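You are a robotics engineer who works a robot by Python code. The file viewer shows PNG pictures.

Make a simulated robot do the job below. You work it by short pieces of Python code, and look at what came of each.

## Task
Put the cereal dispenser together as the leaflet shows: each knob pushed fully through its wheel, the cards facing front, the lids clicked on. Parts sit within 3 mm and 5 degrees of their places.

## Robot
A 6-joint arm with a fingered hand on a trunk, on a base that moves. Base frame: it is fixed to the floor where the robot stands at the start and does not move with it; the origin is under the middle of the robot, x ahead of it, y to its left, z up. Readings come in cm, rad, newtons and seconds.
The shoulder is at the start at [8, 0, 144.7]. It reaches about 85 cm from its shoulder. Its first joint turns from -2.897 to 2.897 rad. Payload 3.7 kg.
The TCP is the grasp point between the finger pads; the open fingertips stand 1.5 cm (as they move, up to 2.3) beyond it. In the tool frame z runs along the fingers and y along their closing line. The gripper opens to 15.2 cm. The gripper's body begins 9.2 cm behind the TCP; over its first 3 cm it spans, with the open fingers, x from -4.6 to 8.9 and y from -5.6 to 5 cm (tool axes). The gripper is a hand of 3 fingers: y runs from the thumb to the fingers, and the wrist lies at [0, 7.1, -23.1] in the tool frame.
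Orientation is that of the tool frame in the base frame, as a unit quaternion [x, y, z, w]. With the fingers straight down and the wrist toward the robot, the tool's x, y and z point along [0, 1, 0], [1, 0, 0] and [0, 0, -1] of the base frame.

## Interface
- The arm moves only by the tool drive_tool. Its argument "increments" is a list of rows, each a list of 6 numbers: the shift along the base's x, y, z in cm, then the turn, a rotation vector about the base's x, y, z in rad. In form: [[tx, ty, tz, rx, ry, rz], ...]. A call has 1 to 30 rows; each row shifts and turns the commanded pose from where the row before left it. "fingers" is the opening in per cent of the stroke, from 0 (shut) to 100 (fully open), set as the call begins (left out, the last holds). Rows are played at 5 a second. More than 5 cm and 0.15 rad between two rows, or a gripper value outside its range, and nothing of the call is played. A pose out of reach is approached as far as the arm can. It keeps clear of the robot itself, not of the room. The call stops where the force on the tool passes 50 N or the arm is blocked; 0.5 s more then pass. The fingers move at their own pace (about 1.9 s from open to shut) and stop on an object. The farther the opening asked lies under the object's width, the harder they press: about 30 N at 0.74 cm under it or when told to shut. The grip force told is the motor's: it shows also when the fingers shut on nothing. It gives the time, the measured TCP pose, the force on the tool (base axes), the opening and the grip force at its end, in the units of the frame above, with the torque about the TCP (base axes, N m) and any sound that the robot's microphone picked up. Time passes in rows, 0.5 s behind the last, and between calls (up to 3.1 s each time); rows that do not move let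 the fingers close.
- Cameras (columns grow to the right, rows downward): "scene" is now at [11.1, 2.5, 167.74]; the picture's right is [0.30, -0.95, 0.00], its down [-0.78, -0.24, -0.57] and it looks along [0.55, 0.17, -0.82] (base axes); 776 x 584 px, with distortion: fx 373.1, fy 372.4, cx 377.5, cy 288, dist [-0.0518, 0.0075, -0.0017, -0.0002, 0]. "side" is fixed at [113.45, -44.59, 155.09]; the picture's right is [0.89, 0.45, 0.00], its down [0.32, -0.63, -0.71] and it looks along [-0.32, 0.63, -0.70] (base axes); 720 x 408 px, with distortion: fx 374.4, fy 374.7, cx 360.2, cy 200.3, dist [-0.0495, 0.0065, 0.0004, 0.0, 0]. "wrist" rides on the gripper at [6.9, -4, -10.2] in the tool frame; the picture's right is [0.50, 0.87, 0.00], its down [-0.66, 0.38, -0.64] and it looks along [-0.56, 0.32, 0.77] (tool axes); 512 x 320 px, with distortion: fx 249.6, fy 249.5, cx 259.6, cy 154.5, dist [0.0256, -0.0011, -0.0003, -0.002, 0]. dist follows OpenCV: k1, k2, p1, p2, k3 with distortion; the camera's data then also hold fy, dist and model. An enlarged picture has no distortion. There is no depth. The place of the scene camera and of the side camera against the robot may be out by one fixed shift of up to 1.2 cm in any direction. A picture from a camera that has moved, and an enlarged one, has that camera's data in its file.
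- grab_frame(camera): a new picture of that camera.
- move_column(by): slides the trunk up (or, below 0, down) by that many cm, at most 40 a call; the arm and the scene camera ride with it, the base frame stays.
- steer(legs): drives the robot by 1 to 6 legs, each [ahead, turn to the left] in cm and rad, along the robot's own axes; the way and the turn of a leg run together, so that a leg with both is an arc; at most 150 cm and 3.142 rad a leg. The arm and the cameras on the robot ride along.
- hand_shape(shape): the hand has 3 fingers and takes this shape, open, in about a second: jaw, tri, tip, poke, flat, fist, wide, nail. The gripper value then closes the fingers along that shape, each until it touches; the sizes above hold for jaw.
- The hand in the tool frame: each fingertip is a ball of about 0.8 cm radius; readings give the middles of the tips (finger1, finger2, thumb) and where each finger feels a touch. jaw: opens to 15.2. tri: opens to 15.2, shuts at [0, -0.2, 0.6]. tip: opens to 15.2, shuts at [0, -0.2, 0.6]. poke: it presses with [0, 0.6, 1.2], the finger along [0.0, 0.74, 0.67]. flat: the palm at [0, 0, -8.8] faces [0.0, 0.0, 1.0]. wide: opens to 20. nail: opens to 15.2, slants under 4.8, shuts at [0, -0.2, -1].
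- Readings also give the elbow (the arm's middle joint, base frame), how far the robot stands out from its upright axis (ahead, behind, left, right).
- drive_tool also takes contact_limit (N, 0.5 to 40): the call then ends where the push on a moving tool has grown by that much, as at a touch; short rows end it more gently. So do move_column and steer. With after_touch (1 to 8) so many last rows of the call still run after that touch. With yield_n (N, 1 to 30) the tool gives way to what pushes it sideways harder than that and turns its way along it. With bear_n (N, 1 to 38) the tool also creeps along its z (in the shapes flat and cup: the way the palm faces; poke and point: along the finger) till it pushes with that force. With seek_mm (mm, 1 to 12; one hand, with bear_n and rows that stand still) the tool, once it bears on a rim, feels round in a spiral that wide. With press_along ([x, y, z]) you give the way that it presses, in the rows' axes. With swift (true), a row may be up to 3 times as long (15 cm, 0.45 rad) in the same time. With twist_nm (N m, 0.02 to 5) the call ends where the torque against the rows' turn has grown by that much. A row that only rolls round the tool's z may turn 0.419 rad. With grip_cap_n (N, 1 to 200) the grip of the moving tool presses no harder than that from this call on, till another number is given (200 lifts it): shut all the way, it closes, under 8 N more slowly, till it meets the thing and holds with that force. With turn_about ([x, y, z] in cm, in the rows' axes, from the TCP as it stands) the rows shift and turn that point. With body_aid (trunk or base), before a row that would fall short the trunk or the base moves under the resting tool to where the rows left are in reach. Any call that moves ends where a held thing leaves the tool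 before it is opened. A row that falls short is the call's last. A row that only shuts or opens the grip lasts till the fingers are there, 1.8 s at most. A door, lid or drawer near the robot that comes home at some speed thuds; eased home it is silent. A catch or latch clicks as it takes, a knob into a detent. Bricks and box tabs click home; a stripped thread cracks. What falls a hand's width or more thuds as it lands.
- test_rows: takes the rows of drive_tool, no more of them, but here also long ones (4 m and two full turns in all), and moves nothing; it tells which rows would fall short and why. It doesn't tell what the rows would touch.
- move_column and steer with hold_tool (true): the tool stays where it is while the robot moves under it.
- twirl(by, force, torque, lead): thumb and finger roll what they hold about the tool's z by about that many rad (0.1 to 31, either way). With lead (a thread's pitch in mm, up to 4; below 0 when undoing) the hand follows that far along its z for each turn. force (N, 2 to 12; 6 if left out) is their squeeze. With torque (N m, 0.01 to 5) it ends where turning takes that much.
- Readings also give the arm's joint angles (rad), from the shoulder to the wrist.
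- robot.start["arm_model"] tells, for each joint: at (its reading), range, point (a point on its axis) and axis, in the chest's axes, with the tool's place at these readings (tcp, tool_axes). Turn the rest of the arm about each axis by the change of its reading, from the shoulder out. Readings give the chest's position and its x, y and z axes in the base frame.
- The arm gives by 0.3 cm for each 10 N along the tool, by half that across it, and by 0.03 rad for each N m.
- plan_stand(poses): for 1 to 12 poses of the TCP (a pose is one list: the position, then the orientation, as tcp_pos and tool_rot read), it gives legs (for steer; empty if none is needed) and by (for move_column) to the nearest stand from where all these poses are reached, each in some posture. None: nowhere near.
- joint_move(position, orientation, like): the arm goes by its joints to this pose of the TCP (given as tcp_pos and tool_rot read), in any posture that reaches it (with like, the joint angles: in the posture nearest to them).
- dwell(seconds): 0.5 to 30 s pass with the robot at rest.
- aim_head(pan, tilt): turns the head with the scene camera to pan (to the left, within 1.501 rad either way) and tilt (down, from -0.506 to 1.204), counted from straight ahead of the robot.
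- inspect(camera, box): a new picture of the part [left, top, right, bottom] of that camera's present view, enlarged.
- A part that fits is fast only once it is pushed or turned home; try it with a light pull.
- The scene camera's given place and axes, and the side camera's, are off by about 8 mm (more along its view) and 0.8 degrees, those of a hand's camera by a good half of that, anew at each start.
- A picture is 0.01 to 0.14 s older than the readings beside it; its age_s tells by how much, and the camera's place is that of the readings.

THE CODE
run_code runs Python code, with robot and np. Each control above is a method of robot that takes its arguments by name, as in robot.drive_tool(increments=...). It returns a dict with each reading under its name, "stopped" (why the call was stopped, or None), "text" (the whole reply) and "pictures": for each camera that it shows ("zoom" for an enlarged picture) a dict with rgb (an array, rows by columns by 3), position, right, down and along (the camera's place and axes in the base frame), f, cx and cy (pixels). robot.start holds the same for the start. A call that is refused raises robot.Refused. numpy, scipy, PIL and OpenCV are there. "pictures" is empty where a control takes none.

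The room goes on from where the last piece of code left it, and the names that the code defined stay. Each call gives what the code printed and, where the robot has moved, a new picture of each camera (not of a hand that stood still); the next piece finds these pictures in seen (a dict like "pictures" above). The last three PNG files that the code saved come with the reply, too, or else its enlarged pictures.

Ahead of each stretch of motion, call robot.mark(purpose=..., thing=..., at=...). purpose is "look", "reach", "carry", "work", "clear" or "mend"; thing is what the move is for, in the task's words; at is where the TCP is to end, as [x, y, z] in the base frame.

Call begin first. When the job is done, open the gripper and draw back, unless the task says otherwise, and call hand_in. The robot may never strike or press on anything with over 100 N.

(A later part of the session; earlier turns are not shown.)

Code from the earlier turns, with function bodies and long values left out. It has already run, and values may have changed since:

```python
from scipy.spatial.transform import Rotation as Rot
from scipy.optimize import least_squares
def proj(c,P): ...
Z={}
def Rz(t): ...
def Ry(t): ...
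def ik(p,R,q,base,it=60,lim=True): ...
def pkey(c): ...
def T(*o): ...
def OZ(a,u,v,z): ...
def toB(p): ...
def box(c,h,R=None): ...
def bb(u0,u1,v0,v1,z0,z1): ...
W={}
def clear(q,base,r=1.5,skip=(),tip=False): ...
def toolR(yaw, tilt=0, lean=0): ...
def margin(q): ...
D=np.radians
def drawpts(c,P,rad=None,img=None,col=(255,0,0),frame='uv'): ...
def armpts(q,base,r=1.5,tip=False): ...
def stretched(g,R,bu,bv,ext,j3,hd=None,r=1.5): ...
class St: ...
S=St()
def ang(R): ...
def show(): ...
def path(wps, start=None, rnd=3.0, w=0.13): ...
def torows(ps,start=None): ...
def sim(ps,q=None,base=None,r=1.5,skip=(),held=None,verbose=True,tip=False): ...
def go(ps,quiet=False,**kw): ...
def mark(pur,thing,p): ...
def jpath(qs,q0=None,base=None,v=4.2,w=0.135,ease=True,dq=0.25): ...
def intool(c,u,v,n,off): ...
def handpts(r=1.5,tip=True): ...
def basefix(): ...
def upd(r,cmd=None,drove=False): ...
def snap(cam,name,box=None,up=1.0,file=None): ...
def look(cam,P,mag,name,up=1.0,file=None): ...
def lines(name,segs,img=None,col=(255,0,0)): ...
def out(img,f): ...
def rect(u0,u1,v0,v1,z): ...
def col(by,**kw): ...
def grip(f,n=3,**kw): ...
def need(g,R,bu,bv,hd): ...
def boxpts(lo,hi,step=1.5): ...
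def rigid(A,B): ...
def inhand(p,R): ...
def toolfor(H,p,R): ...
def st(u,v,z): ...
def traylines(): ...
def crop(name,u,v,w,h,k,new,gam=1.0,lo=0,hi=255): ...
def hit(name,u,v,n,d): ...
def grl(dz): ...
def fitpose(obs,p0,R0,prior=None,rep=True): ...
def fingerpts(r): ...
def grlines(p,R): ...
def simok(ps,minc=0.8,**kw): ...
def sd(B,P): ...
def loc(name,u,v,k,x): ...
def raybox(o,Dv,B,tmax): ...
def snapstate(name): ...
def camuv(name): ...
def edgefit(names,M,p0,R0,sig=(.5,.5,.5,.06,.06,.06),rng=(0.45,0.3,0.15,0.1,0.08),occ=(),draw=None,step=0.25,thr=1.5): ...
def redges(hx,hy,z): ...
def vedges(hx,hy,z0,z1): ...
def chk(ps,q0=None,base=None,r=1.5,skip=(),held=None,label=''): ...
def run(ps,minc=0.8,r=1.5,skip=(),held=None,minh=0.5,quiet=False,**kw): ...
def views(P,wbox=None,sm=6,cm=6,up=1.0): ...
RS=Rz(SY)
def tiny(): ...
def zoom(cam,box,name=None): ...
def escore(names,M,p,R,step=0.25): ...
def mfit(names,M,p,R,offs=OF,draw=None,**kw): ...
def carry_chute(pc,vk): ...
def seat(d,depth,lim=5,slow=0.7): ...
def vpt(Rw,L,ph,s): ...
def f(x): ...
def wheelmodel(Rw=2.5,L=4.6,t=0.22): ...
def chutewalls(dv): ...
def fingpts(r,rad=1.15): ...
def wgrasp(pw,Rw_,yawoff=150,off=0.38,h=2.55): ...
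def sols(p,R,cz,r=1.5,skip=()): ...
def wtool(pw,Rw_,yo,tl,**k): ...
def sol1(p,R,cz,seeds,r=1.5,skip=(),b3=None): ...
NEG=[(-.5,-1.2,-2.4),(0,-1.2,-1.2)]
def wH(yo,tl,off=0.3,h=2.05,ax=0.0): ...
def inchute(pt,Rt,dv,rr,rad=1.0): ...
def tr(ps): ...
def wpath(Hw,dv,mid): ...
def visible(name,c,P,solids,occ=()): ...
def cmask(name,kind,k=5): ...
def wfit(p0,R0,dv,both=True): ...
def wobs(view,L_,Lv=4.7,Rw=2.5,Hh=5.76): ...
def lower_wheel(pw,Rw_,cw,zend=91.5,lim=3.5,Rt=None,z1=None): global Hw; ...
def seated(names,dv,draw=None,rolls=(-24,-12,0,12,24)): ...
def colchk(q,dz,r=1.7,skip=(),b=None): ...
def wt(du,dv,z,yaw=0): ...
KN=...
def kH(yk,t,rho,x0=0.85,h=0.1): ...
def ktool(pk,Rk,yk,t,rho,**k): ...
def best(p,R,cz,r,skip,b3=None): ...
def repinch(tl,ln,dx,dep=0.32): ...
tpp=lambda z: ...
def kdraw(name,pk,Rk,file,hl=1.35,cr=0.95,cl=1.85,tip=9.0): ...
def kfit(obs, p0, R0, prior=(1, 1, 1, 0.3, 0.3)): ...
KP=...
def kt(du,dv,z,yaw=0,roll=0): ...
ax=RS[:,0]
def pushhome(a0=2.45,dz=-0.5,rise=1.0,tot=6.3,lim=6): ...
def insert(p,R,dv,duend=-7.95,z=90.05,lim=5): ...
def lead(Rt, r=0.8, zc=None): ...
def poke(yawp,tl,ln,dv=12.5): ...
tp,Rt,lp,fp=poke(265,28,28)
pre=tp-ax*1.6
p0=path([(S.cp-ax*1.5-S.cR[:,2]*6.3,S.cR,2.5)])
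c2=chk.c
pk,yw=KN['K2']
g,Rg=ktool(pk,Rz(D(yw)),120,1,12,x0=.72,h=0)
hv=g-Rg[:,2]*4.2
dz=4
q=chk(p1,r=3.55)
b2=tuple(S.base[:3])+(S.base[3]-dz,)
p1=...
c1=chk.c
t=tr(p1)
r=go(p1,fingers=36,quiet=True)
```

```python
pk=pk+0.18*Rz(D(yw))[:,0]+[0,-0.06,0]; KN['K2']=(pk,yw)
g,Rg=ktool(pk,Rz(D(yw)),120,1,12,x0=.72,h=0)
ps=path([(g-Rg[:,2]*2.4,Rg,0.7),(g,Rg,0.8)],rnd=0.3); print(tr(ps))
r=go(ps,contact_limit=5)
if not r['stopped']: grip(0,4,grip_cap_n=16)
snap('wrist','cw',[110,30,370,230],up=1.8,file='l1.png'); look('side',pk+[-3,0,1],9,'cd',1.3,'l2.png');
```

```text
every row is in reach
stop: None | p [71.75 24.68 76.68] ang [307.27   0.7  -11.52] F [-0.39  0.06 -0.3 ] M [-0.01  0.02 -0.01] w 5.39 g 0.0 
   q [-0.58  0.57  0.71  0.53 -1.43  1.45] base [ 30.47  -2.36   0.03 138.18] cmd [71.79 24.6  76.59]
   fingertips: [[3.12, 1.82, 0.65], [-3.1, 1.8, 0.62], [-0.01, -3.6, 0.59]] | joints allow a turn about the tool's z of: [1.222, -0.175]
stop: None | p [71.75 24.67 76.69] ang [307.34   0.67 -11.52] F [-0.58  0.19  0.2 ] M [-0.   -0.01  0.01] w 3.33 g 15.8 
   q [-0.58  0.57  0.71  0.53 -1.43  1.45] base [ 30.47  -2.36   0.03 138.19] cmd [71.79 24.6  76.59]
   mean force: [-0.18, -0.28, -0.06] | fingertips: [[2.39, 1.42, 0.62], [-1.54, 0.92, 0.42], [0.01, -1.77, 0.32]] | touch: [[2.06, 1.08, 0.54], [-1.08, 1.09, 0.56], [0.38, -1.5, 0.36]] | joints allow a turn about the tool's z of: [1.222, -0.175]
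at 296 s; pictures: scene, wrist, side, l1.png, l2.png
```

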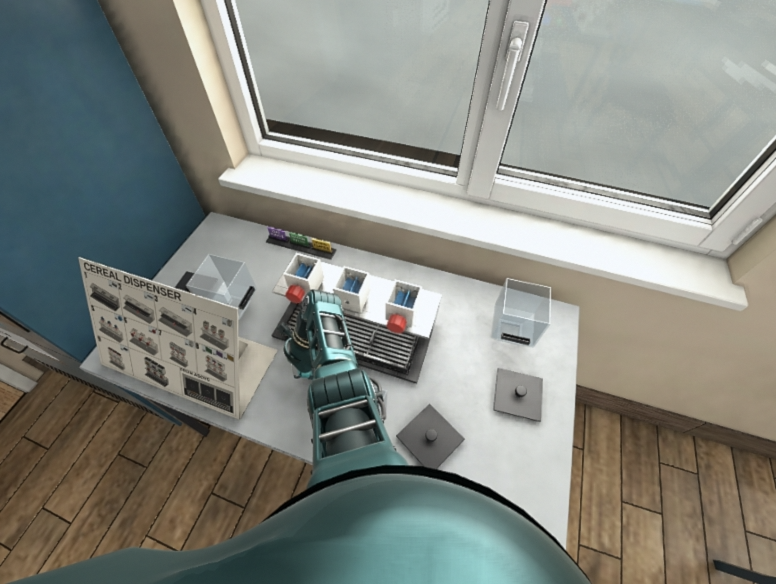

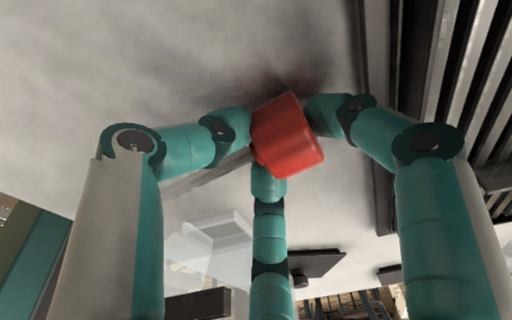

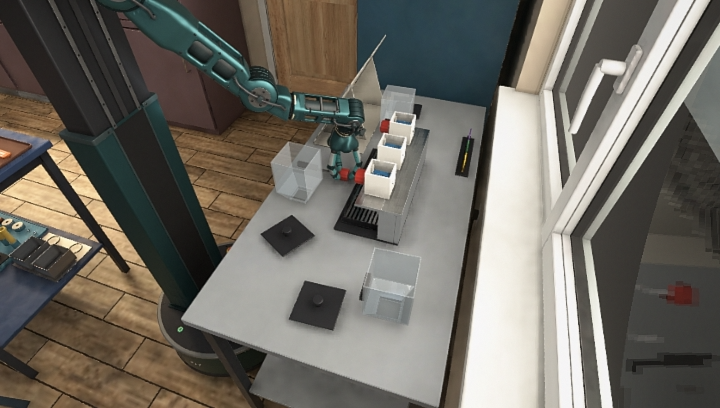

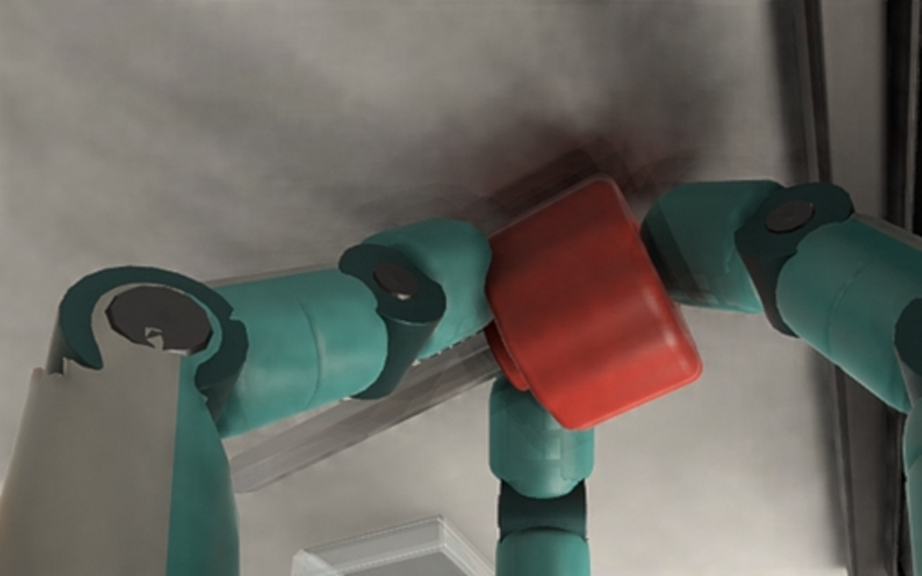

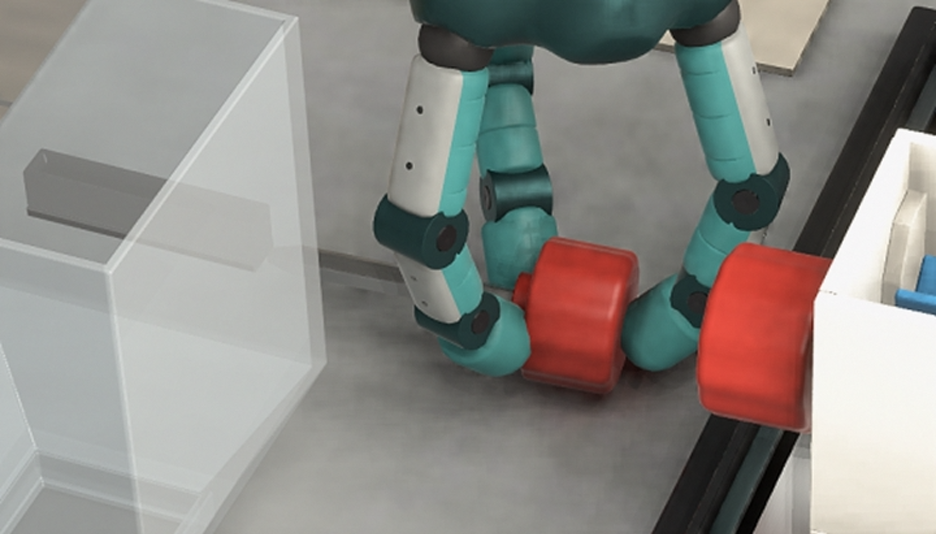

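```python
p,R=kfit([('cw',495,352,None),('cw',270,456,None),('cd',320,263,None),('cd',400,279,None),('cd',516,303,1.75)],pk,Rz(D(yw)),prior=(.5,.5,.3,.3,.3))
kdraw('cw',p,R,'l1.png'); kdraw('cd',p,R,'l2.png')
Hk=inhand(p,R); hp=Hk[0]+KP@Hk[1].T; RK=[2.78,1.8,1.8]; W.pop('K2')
dz=8.5; b2=tuple(S.base[:3])+(S.base[3]+dz,); s0=(S.cp+[0,0,dz],S.cR); q0,_=ik(*s0,S.q,b2)
print(colchk(S.q,dz,r=RK,skip=('table','plate')))
pe=kt(-13.3,0,90.05); qe=sol1(*pe,b2[3],NEG); print(ang(pe[1]),qe)
qe,_=ik(*pe,qe[2],b2)
qa,ok=ik(s0[0]+[0,0,6],s0[1],q0,b2); print(ok,qa)
qb,ok=ik(*kt(-15,0,93.5,-15),qe,b2); print(ok,qb)
ps=jpath([qa,qb,qe],q0=q0,base=b2,w=0.14); chk(ps,q0,b2,r=RK,held=hp)
for p_,R_ in ps[::3]: print(p_,R_[:,2],p_+R_@(Hk[0]+9*Hk[1][:,0]))
```

```text
knob [72.77 24.57 76.12] tip [63.83 23.78 76.7 ] yaw -174.9 pitch-up 3.7 res [ 0.  -0.   0.  -0.1 -0.  -0. ]
(1.77, 'tray', np.float64(0.0))
[121.45  -3.28  11.56] (0.41, 5.22, array([-0.61,  0.43,  1.17, -0.5 , -1.59, -1.48]))
True [-0.58  0.5   1.07  0.52 -1.69  1.6 ]
True [-0.64  0.4   1.36 -0.5  -1.86 -1.3 ]
 rows 26 bad [] margin 0.14 jump 0.24 clear (1.53, 'P2', 12) ('held', (0.86, 'P2', 18)) q [-0.61  0.43  1.17 -0.5  -1.59 -1.48]
[71.88 24.8  86.92] [ 0.   -0.21 -0.98] [63.96 23.97 87.01]
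[74.11 23.9  91.98] [ 0.18 -0.18 -0.97] [66.66 21.26 90.97]
[77.66 23.83 92.87] [ 0.4  -0.09 -0.91] [71.95 18.7  90.75]
[79.96 24.45 93.88] [ 0.53  0.05 -0.85] [76.9  17.48 91.52]
[80.75 25.2  94.59] [ 0.54  0.18 -0.82] [80.79 17.44 92.77]
[80.13 25.47 94.76] [ 0.46  0.29 -0.84] [83.2  18.16 93.87]
[78.41 24.8  94.49] [ 0.31  0.31 -0.9 ] [83.98 19.1  94.36]
[75.87 23.17 94.13] [ 0.12  0.25 -0.96] [83.13 19.87 94.06]
[75.37 22.45 91.63] [-0.05  0.2  -0.98] [83.31 22.07 91.07]
at 296 s; pictures: l1.png, l2.png
```

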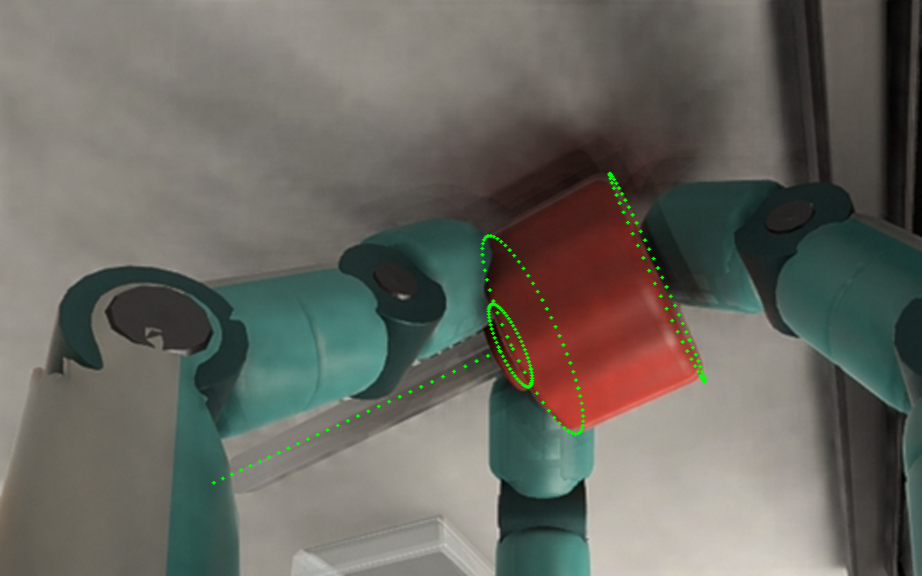

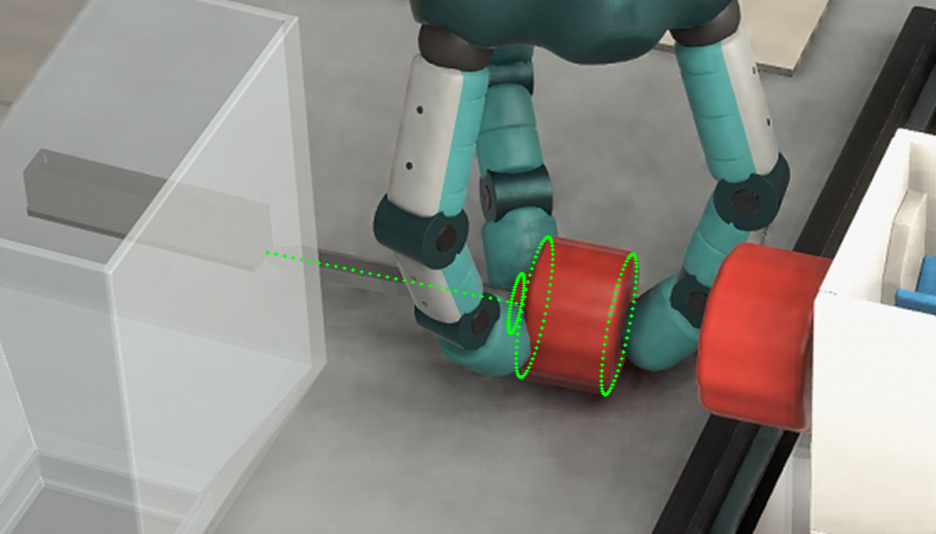

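```python
bestp=None
for ua,za,ub,zb,tb in((-1,7.5,-17,93,6),(-1.5,8,-17,93.5,10),(-2,8,-17.5,93,12),(-2,8.5,-18,93,15)):
    qa,ok1=ik(s0[0]+[ua,0,za],s0[1],q0,b2)
    pb_,Rb_=toolfor(Hk,st(ub,0,zb),RS@Ry(D(-tb))@Rz(D(-15))); qb,ok2=ik(pb_,Rb_,qe,b2)
    qc,ok3=ik(*kt(-14.8,0,90.3),qe,b2)
    ps=jpath([qa,qb,qc],q0=q0,base=b2,w=0.14)+[pe]; print(ok1,ok2,ok3,end=' '); chk(ps[:-1],q0,b2,r=RK,held=hp)
    sc=min(chk.c,chk.h)
    if chk.ok and ok1 and ok2 and (bestp is None or sc>bestp[0]): bestp=(sc,ps)
print(bestp[0],len(bestp[1])); tiny()
```

```text
True True True  rows 27 bad [] margin 0.16 jump 0.24 clear (2.96, 'binA', 0) ('held', (1.8, 'binA', 6)) q [-0.63  0.39  1.25 -0.5  -1.63 -1.48]
True True True  rows 27 bad [] margin 0.17 jump 0.25 clear (2.96, 'binA', 0) ('held', (1.85, 'binA', 6)) q [-0.63  0.39  1.25 -0.5  -1.63 -1.48]
True True True  rows 28 bad [] margin 0.19 jump 0.24 clear (2.88, 'binA', 0) ('held', (1.51, 'binA', 7)) q [-0.63  0.39  1.25 -0.5  -1.63 -1.48]
True True True  rows 28 bad [] margin 0.20 jump 0.25 clear (2.95, 'binA', 0) ('held', (1.48, 'binA', 7)) q [-0.63  0.39  1.25 -0.5  -1.63 -1.48]
1.85 28
at 296 s; pictures: t.png
```

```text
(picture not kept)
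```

```python
ps=bestp[1]
mark('carry','knob',kt(-7.9,0,90.05)[0]); col(dz); run(ps,r=RK,held=hp,minh=0.5)
p,R=S.p+S.R@Hk[0],S.R@Hk[1]; print('pred',p,p+9*R[:,0])
snap('wrist','cw',[70,30,370,230],up=1.8); look('side',st(-7,0,91),9,'cd',1.4); look('scene',st(-6,0,90),9,'cs',1.1)
kdraw('cw',p,R,'l1.png'); kdraw('cd',p,R,'l2.png'); kdraw('cs',p,R,'l3.png')
```

```text
stop: None | p [71.8  24.65 85.08] ang [307.36   0.67 -11.53] F [-0.39  0.06 -1.  ] M [ 0.02  0.05 -0.02] w 3.33 g 16.1 
   q [-0.58  0.57  0.7   0.53 -1.43  1.45] base [ 30.47  -2.36   0.03 146.64] cmd [71.79 24.6  85.09]
   fingertips: [[2.39, 1.42, 0.62], [-1.54, 0.92, 0.42], [0.01, -1.77, 0.32]] | touch: [[1.98, 1.14, 0.6], [-1.09, 1.14, 0.62], [0.37, -1.5, 0.24]]
 rows 28 bad [] margin 0.17 jump 0.25 clear (2.96, 'binA', 0) ('held', (0.95, 'P2', 27)) q [-0.61  0.43  1.18 -0.5  -1.59 -1.48]
stop: None | p [75.87 22.67 90.52] ang [121.17  -3.18  11.32] F [-0.03 -0.2   0.7 ] M [-0.01  0.01 -0.08] w 3.33 g 15.7 
   q [-0.62  0.43  1.18 -0.5  -1.6  -1.48] base [ 30.47  -2.36   0.03 146.68] cmd [75.98 22.57 90.56]
   fingertips: [[2.39, 1.42, 0.62], [-1.51, 0.92, 0.23], [0.01, -1.77, 0.32]] | touch: [[1.99, 1.08, 0.55], [-1.1, 0.97, 0.62], [0.38, -1.41, 0.27]] | joints allow a turn about the tool's z of: [2.094, -1.396]
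pred [74.82 22.86 90.01] [83.82 22.79 90.02]
at 304 s; pictures: scene, wrist, side, l1.png, l2.png, l3.png
```

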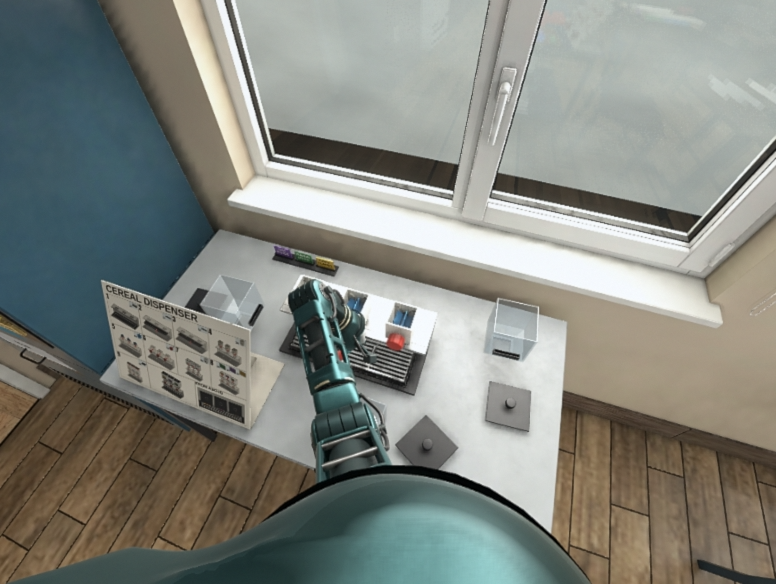

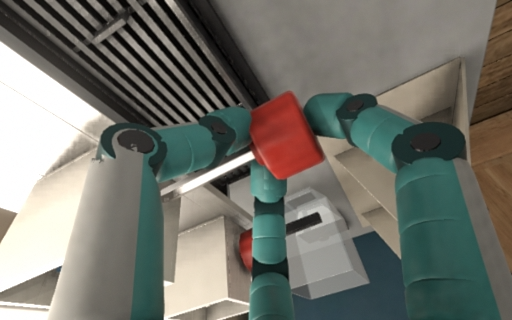

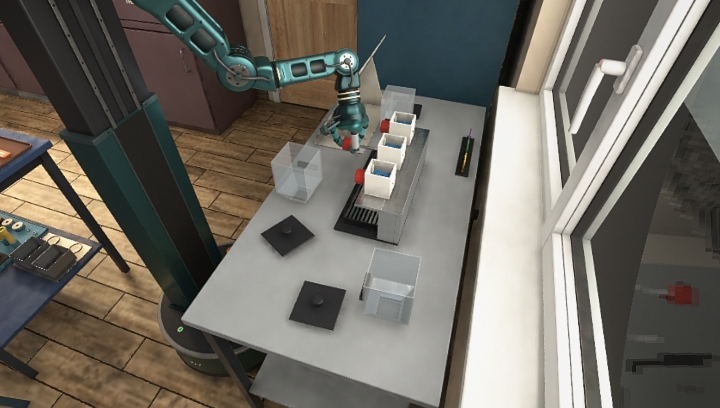

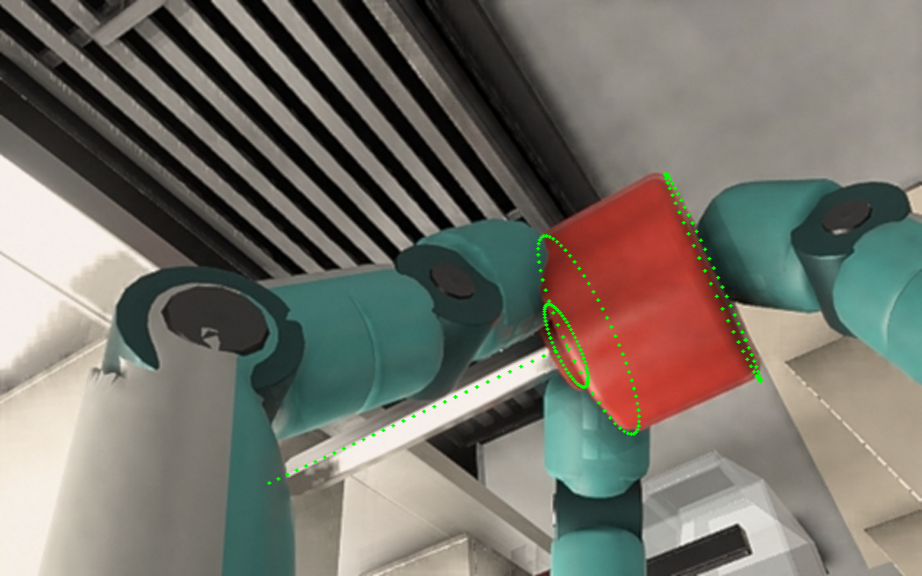

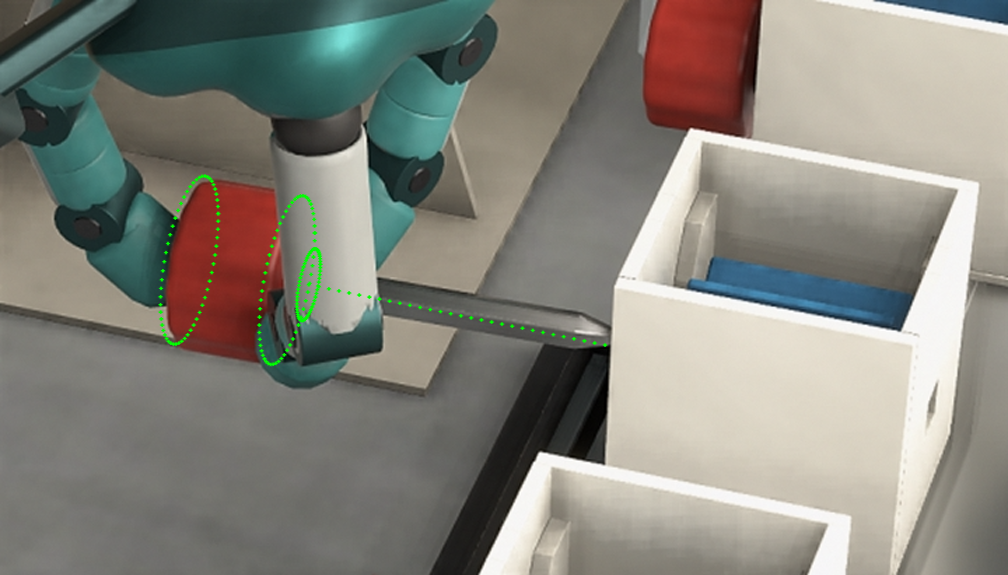

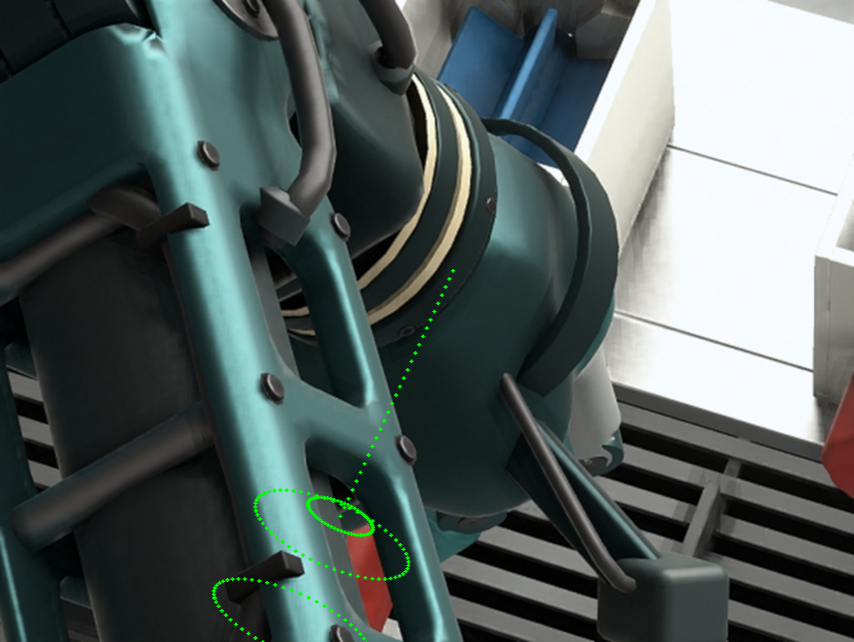

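```python
snap('wrist','cw',[140,85,335,215],up=2.0,file='l1.png'); look('side',st(-9.5,0,90.2),12,'cd',1.5,'l2.png');
```

```text
at 304 s; pictures: l1.png, l2.png
```

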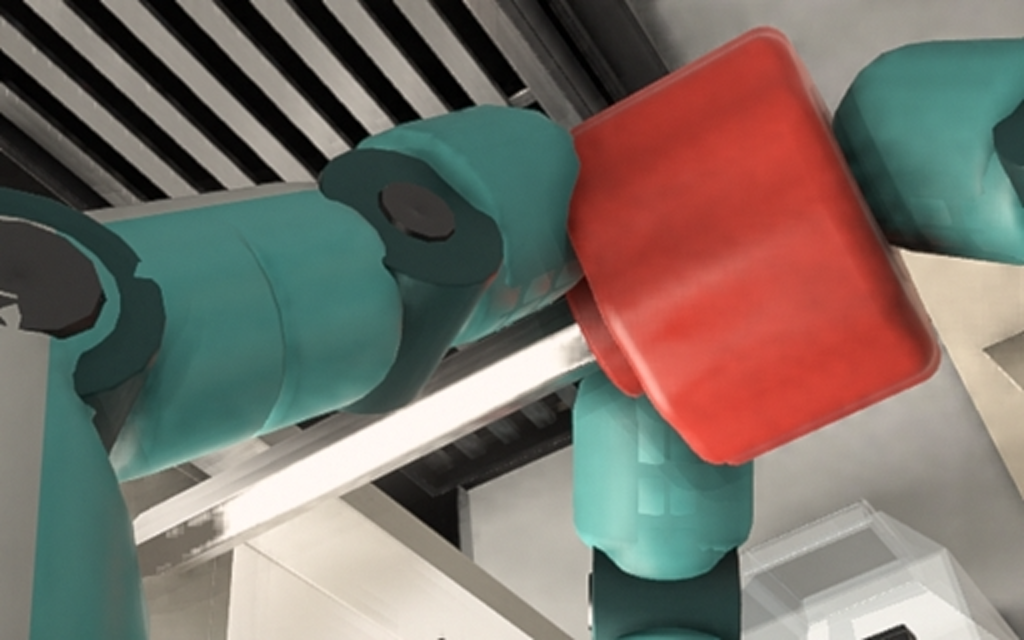

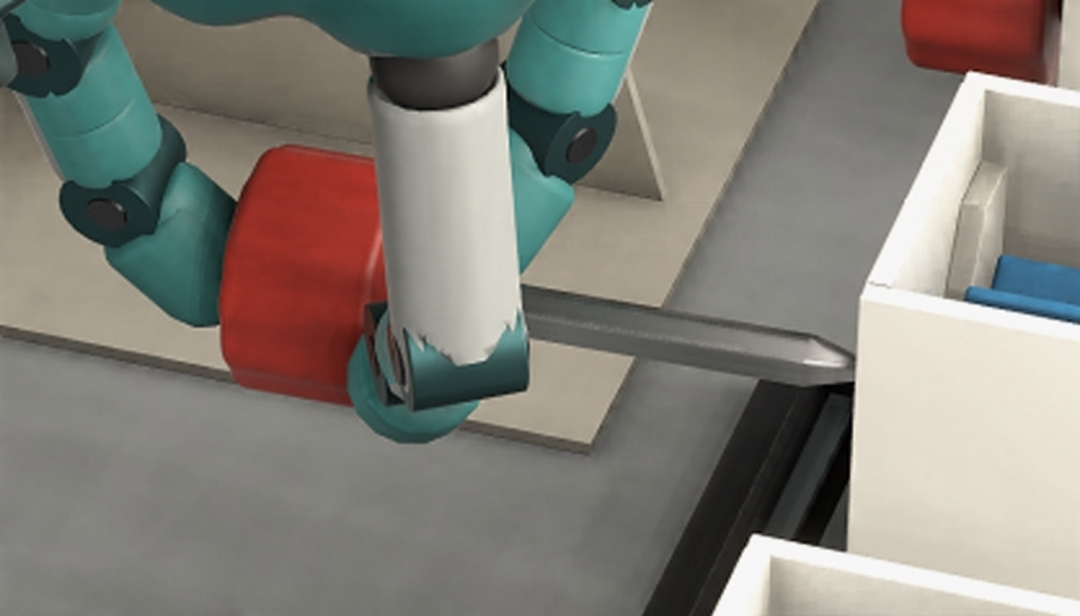

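```python
look('side',KN['K2'][0]+[-3,0,1],9,'cg',1.3)
Pg=(np.array([71.75,24.67,76.69]),toolR(D(307.34),D(0.67),D(-11.52))); print(ang(Pg[1]))
now=(S.p,S.R)
obs=[('cw',now,316.5,464.5),('cw',now,516,364.5),('cw',now,660,295.5),('cw',now,837,206.5),('cd',now,527,311),('cd',now,799,359.5),('cd',now,268,266),('cd',now,360,281),
     ('cg',Pg,320,263),('cg',Pg,400,279),('cg',Pg,540,309),('cg',Pg,612,323)]
cs={n:camuv(n) for n in('cw','cd','cg')}
def f(x,use=12,sy=0.3):
    ph_=Hk[0]+Hk[1]@[0,x[0],x[1]]; Rh=Hk[1]@Rz(x[2])@Ry(x[3]); r=[]
    for n,(pp,RR),a_,b_ in obs[:use]:
        c=cs[n]; p_=pp+RR@ph_; d_=(RR@Rh)[:,0]; sc=np.linalg.norm(p_-c['position'])/c['f']*10/(0.4 if n=='cw' else 1)
        A,B=proj(c,np.array([p_+d_*2,p_+d_*5])); e=(B-A)/np.linalg.norm(B-A); r.append(sc*((a_-A[0])*e[1]-(b_-A[1])*e[0]-0))
    return np.r_[r,x[0]/0.3,x[1]/0.5,x[2]/sy]
for use,sy in((12,.3),(8,.3),(12,.02)):
    s=least_squares(f,np.zeros(4),args=(use,sy)); x=s.x; p=S.p+S.R@(Hk[0]+Hk[1]@[0,x[0],x[1]]); R=S.R@Hk[1]@Rz(x[2])@Ry(x[3])
    print(use,sy,'head',p,'tip',p+8.9*R[:,0],'res',np.round(s.fun,1))
print('finger mid',S.p+S.R@((np.array([-1.51,.92,.3])+[0.01,-1.77,.32])/2),'single',S.p+S.R@[2.39,1.42,.62])
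tiny()
```

```text
[307.34   0.67 -11.52]
12 0.3 head [74.82 22.83 89.97] tip [83.72 22.91 90.14] res [-0.1 -0.4  0.2 -0.2  0.3  0.2  0.2  0.4  0.1 -0.1  0.2 -0.1 -0.1 -0.1  0.1]
8 0.3 head [74.82 22.79 90.01] tip [83.71 22.69 90.35] res [ 0.1 -0.3  0.2 -0.2  0.1 -0.1  0.1  0.3 -0.2  0.  -0. ]
12 0.02 head [74.82 22.84 89.96] tip [83.72 22.88 90.16] res [ 0.  -0.4  0.1 -0.3  0.3  0.2  0.2  0.4  0.3  0.   0.1 -0.3 -0.1 -0.1  0.6]
finger mid [76.71 22.76 90.18] single [73.06 22.74 90.06]
at 304 s; pictures: t.png
```

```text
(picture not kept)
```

```python
p=np.array([74.82,22.82,89.97]); d_=np.array([83.72,22.86,90.19])-p; d_/=np.linalg.norm(d_)
R=Rot.from_rotvec(np.cross(R[:,0],d_)).as_matrix()@R
p,R,r=insert(p,R,0.02,duend=-7.95)
snap('wrist','cw',None,up=1.8); look('side',st(-3,0,91),8,'cd',1.3)
kdraw('cw',p,R,'l1.png'); kdraw('cd',p,R,'l2.png'); print(p)
print([(rr,clear(S.q,S.base,rr,(),True)) for rr in(2.5,3,3.5,4,4.5,5,5.6)])
for rr in(5.65,): chk(path([(S.cp+ax*6.8,S.cR,1)]),r=rr)
print(tr(path([(S.cp+ax*6.8,S.cR,1)])))
```

```text
rows 15 bad [] margin 0.41 jump 0.04 clear (0.06, 'P2', 14)  q [-0.54  0.64  0.81 -0.49 -1.44 -1.48]
every row is in reach
stop: None | p [81.37 22.53 90.58] ang [120.91  -4.52  11.22] F [-0.7 -1.2 -0.6] M [ 0.03 -0.02 -0.03] w 3.24 g 15.8 
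   q [-0.54  0.64  0.81 -0.5  -1.44 -1.48] base [ 30.47  -2.36   0.03 146.67] cmd [81.45 22.5  90.61]
   fingertips: [[2.39, 1.42, 0.62], [-1.48, 0.91, 0.39], [0.08, -1.7, 0.25]] | touch: [[1.99, 1.12, 0.67], [-1.04, 0.93, 0.61], [0.32, -1.39, 0.43]] | joints allow a turn about the tool's z of: [0.349, -1.222]
[80.28 22.76 90.05]
[(2.5, (-0.05, 'P2')), (3, (-0.13, 'P2')), (3.5, (-0.12, 'P2')), (4, (-0.07, 'P2')), (4.5, (0.02, 'P2')), (5, (0.14, 'P2')), (5.6, (0.31, 'P2'))]
 rows 8 bad [3, 4, 5, 6, 7] margin 0.19 jump 0.31 clear (-0.13, 'P2', 7)  q [-0.47  0.94  0.23 -0.51 -1.15 -1.41]
would fall short: row 5, 6, 7, 8 (row 5: the arm is stretched; short by 1.0 cm and 0.0 rad; the last pose is in reach with the trunk moved by -5.0 cm; with body_aid the r
at 308 s; pictures: scene, wrist, side, l1.png, l2.png
```

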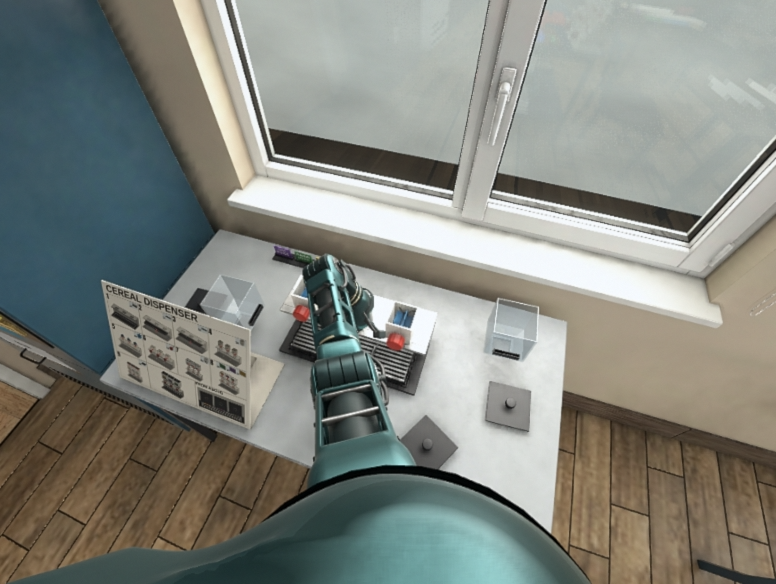

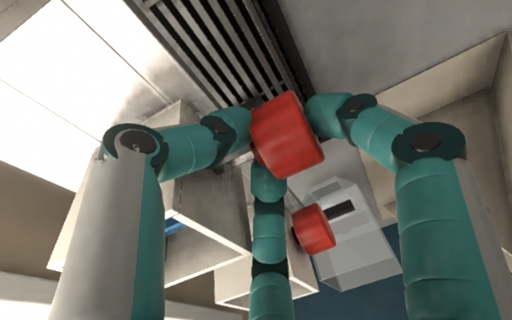

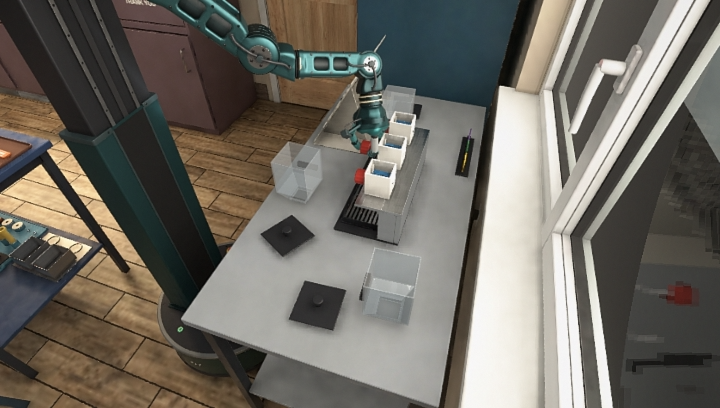

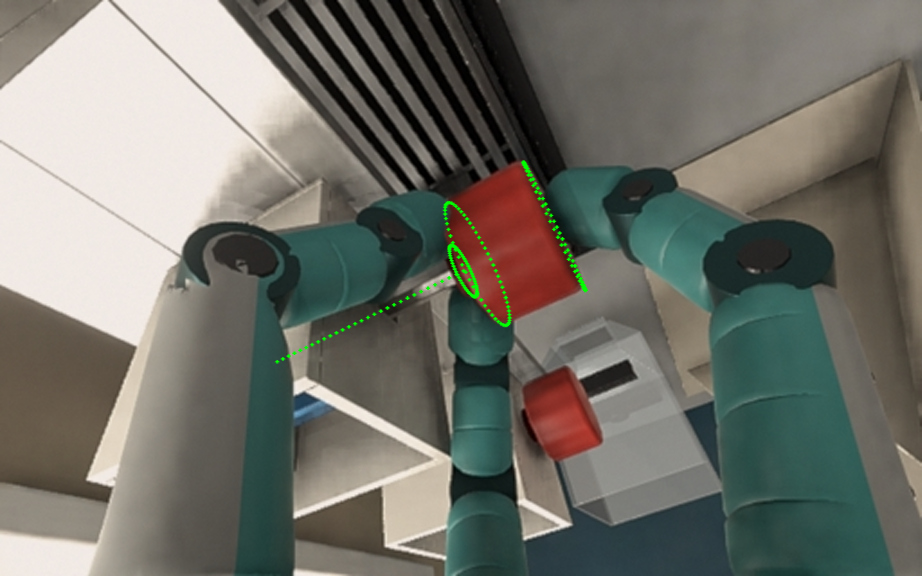

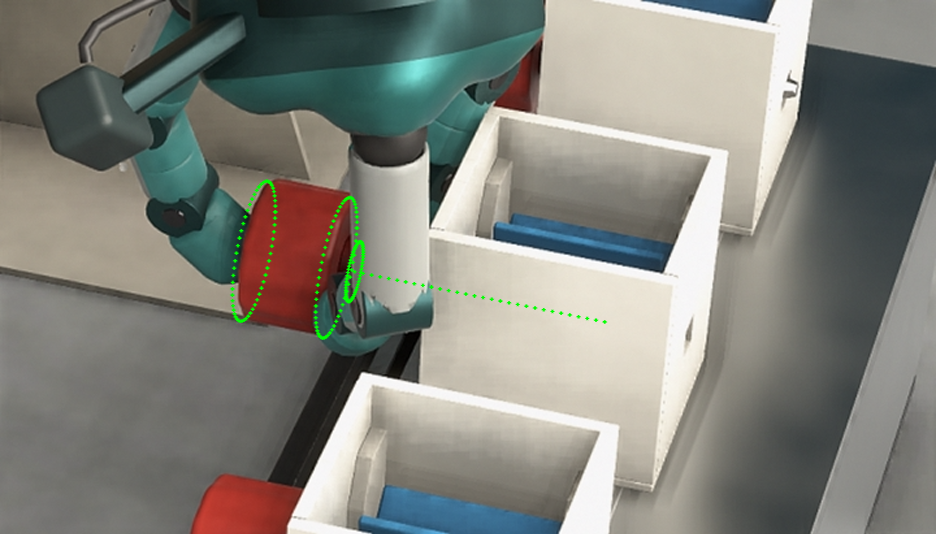

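```python
Rp=toolR(D(120),D(9),D(7)); f1=np.array([4.89,2.82,0.6]); tpf=lambda u_,z_:np.array([u_,22.75,z_])-Rp@f1
p0=[(S.cp,S.cR),(S.cp-ax*0.35,S.cR),(S.cp-ax*0.35,S.cR)]
ps=path([(tpf(77.85,89.3),Rp,0.55),(tpf(79.5,90.2),Rp,0.33),(tpf(82.2,90.2),Rp,0.25)],start=p0[-1],rnd=0.15,w=0.05)
chk(ps,r=5.65); t=tr(p0+ps[:27]); print(t)
assert chk.ok and chk.c>0.2 and 'every' in t
mark('work','knob',ps[-1][0]); go(p0,fingers=63,grip_cap_n=200); r=go(ps,contact_limit=9)
ph=st(-5.1,0,90.03); look('side',st(-1,0,91),8,'cd',1.3); kdraw('cd',ph,RS,'l2.png')
```

```text
rows 23 bad [] margin 0.51 jump 0.04 clear (0.27, 'P2', 1)  q [-0.56  0.77  0.54 -0.72 -1.27 -1.22]
every row is in reach
stop: None | p [81.   22.65 90.63] ang [120.93  -4.53  11.25] F [-0.03 -0.2  -0.4 ] M [-0.01 -0.02  0.  ] w 9.63 g 0.0 
   q [-0.55  0.62  0.84 -0.49 -1.46 -1.48] base [ 30.47  -2.36   0.03 146.68] cmd [81.1  22.51 90.61]
   fingertips: [[4.92, 2.82, 0.57], [-4.86, 2.86, 0.62], [0.0, -5.6, 0.61]] | joints allow a turn about the tool's z of: [0.349, -1.222]
stop: None | p [87.17 22.67 91.52] ang [119.74   8.46   6.47] F [-7.48  0.71  1.8 ] M [0.03 0.19 0.  ] w 10.01 g 0.0 
   q [-0.57  0.77  0.53 -0.72 -1.28 -1.21] base [ 30.47  -2.36   0.03 146.7 ] cmd [87.68 22.57 91.67]
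   fingertips: [[5.39, 3.07, 0.49], [-4.86, 2.86, 0.62], [0.0, -5.6, 0.61]] | touch: [[4.92, 2.81, 0.62], -, -] | joints allow a turn about the tool's z of: [0.0, -1.396]
at 315 s; pictures: scene, wrist, side, l2.png
```

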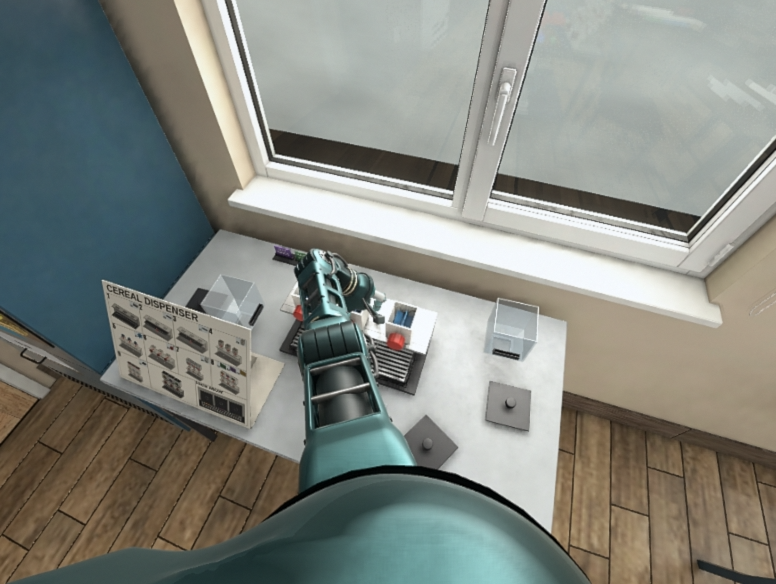

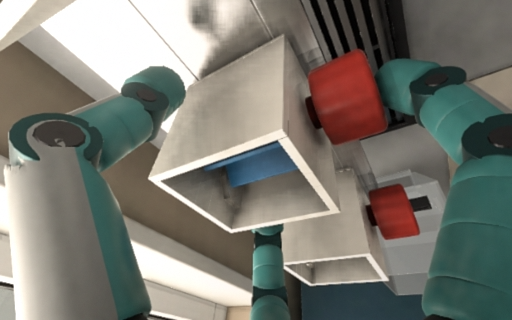

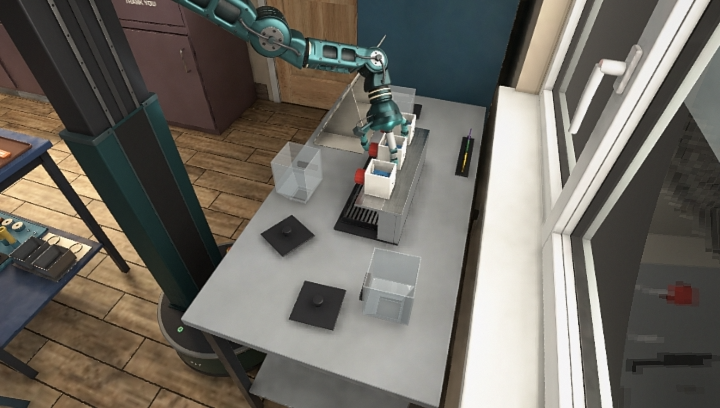

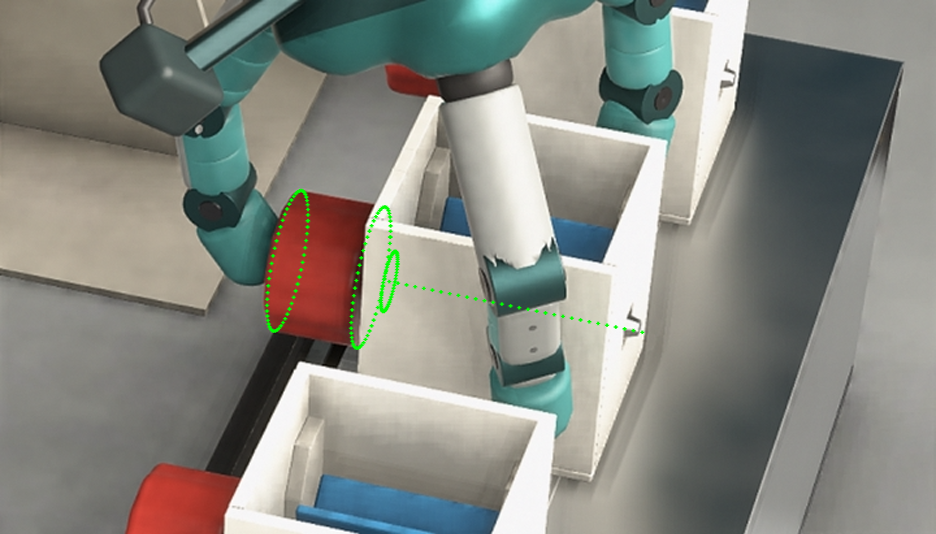

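```python
mark('clear','knob',S.cp-ax*1.2)
r=go(path([(S.cp-ax*1.2,S.cR,0.4)]),fingers=78)
W['Km']=box(st(-5.1,0,89.95),[1.25,2,2],RS)
snap('wrist','cw',[250,20,450,260],up=1.6,file='l1.png'); out(Z['bAs2']['rgb'],'l2.png'); out(Z['bBs2']['rgb'],'l3.png')
```

```text
stop: None | p [86.31 22.7  91.63] ang [119.65   9.06   6.61] F [-0.99  0.77  0.1 ] M [ 0.02  0.02 -0.02] w 11.59 g 0.0 
   q [-0.58  0.7   0.68 -0.71 -1.34 -1.24] base [ 30.47  -2.36   0.03 146.7 ] cmd [86.48 22.58 91.67]
   fingertips: [[5.56, 3.23, 0.64], [-5.84, 3.5, 0.63], [-0.02, -6.79, 0.59]] | joints allow a turn about the tool's z of: [0.175, -1.396]
at 316 s; pictures: scene, wrist, side, l1.png, l2.png, l3.png
```

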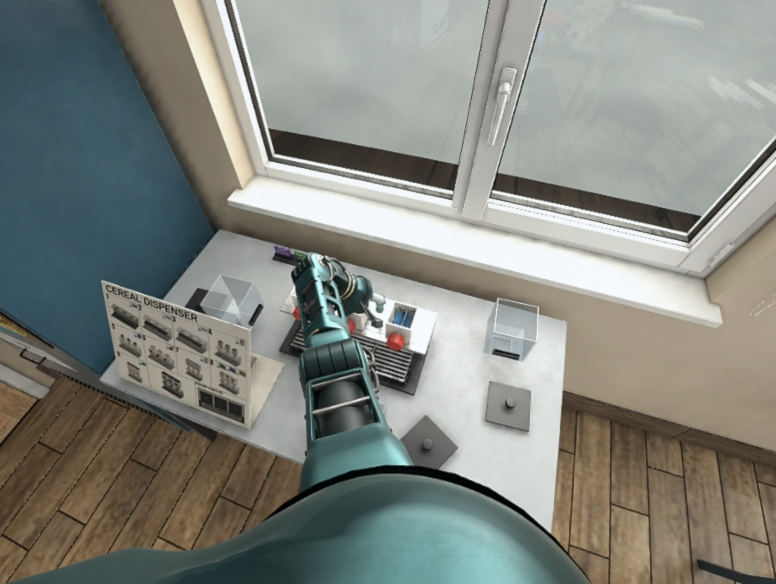

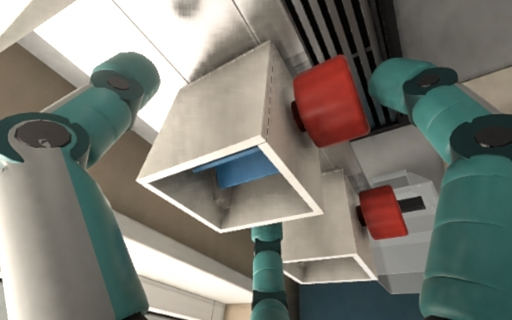

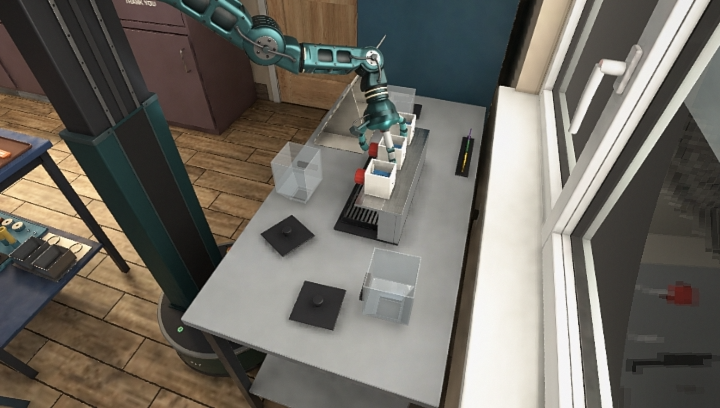

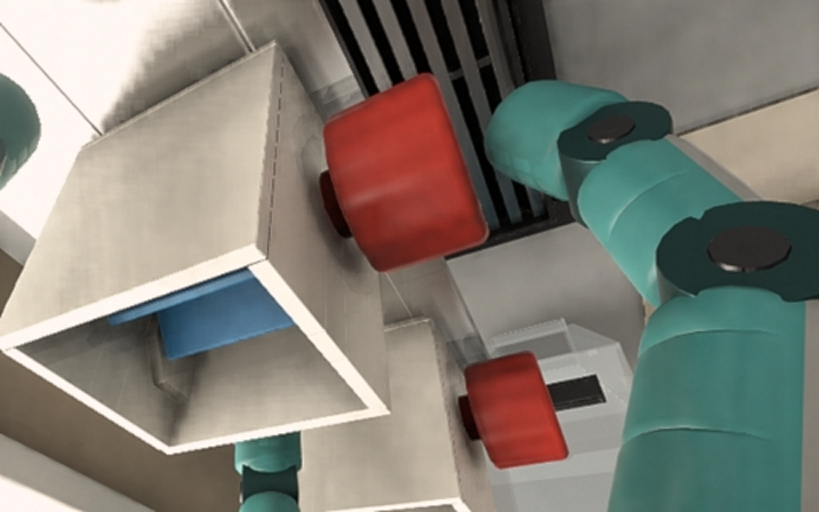

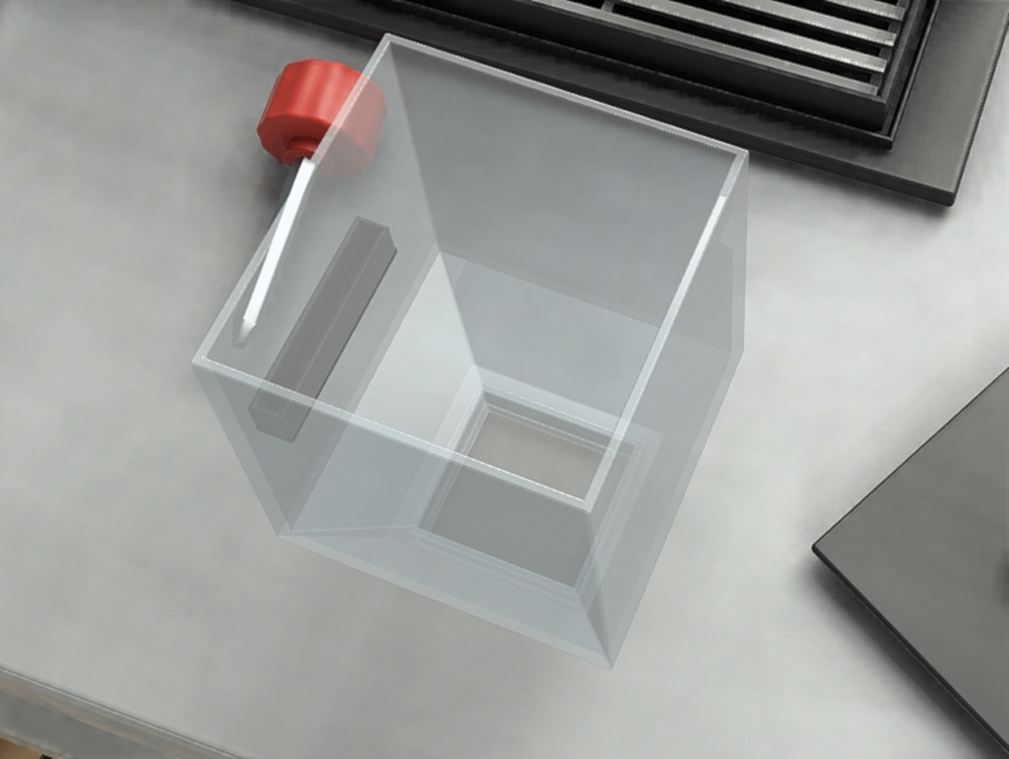

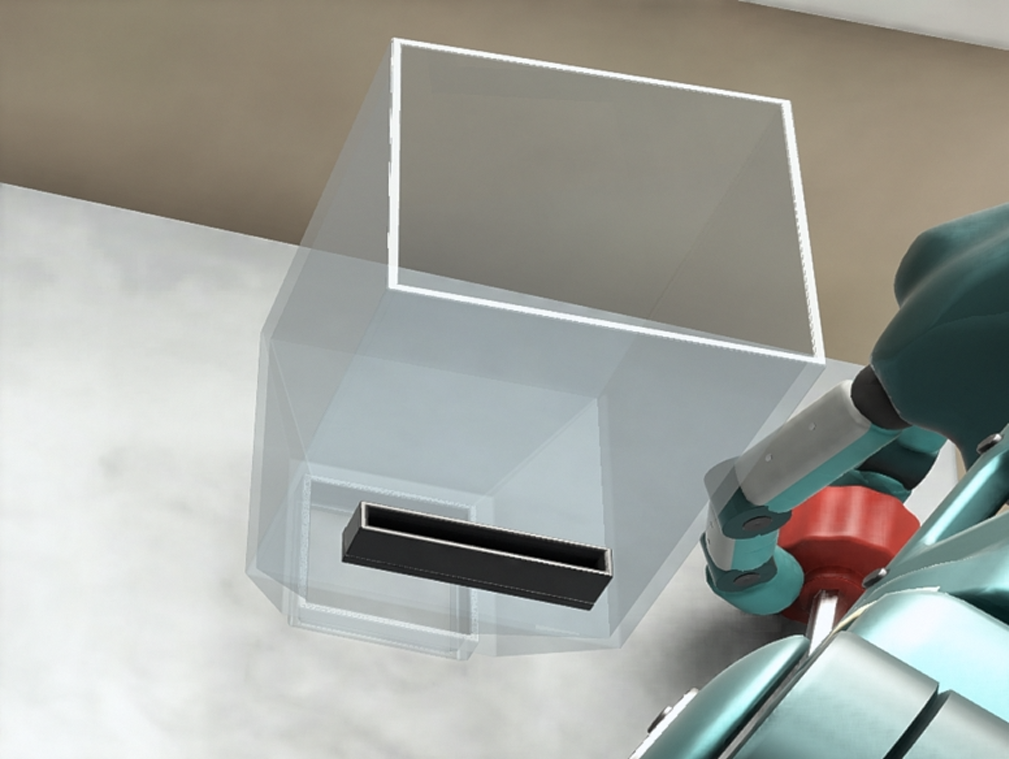

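```python
look('side',[98.6,-16.8,82],3.2,'bBd',1.5,'l1.png'); look('side',[62.6,12.9,82],4.5,'bAd',1.5,'l2.png'); out(Z['bCs2']['rgb'],'l3.png')
```

```text
at 316 s; pictures: l1.png, l2.png, l3.png
```

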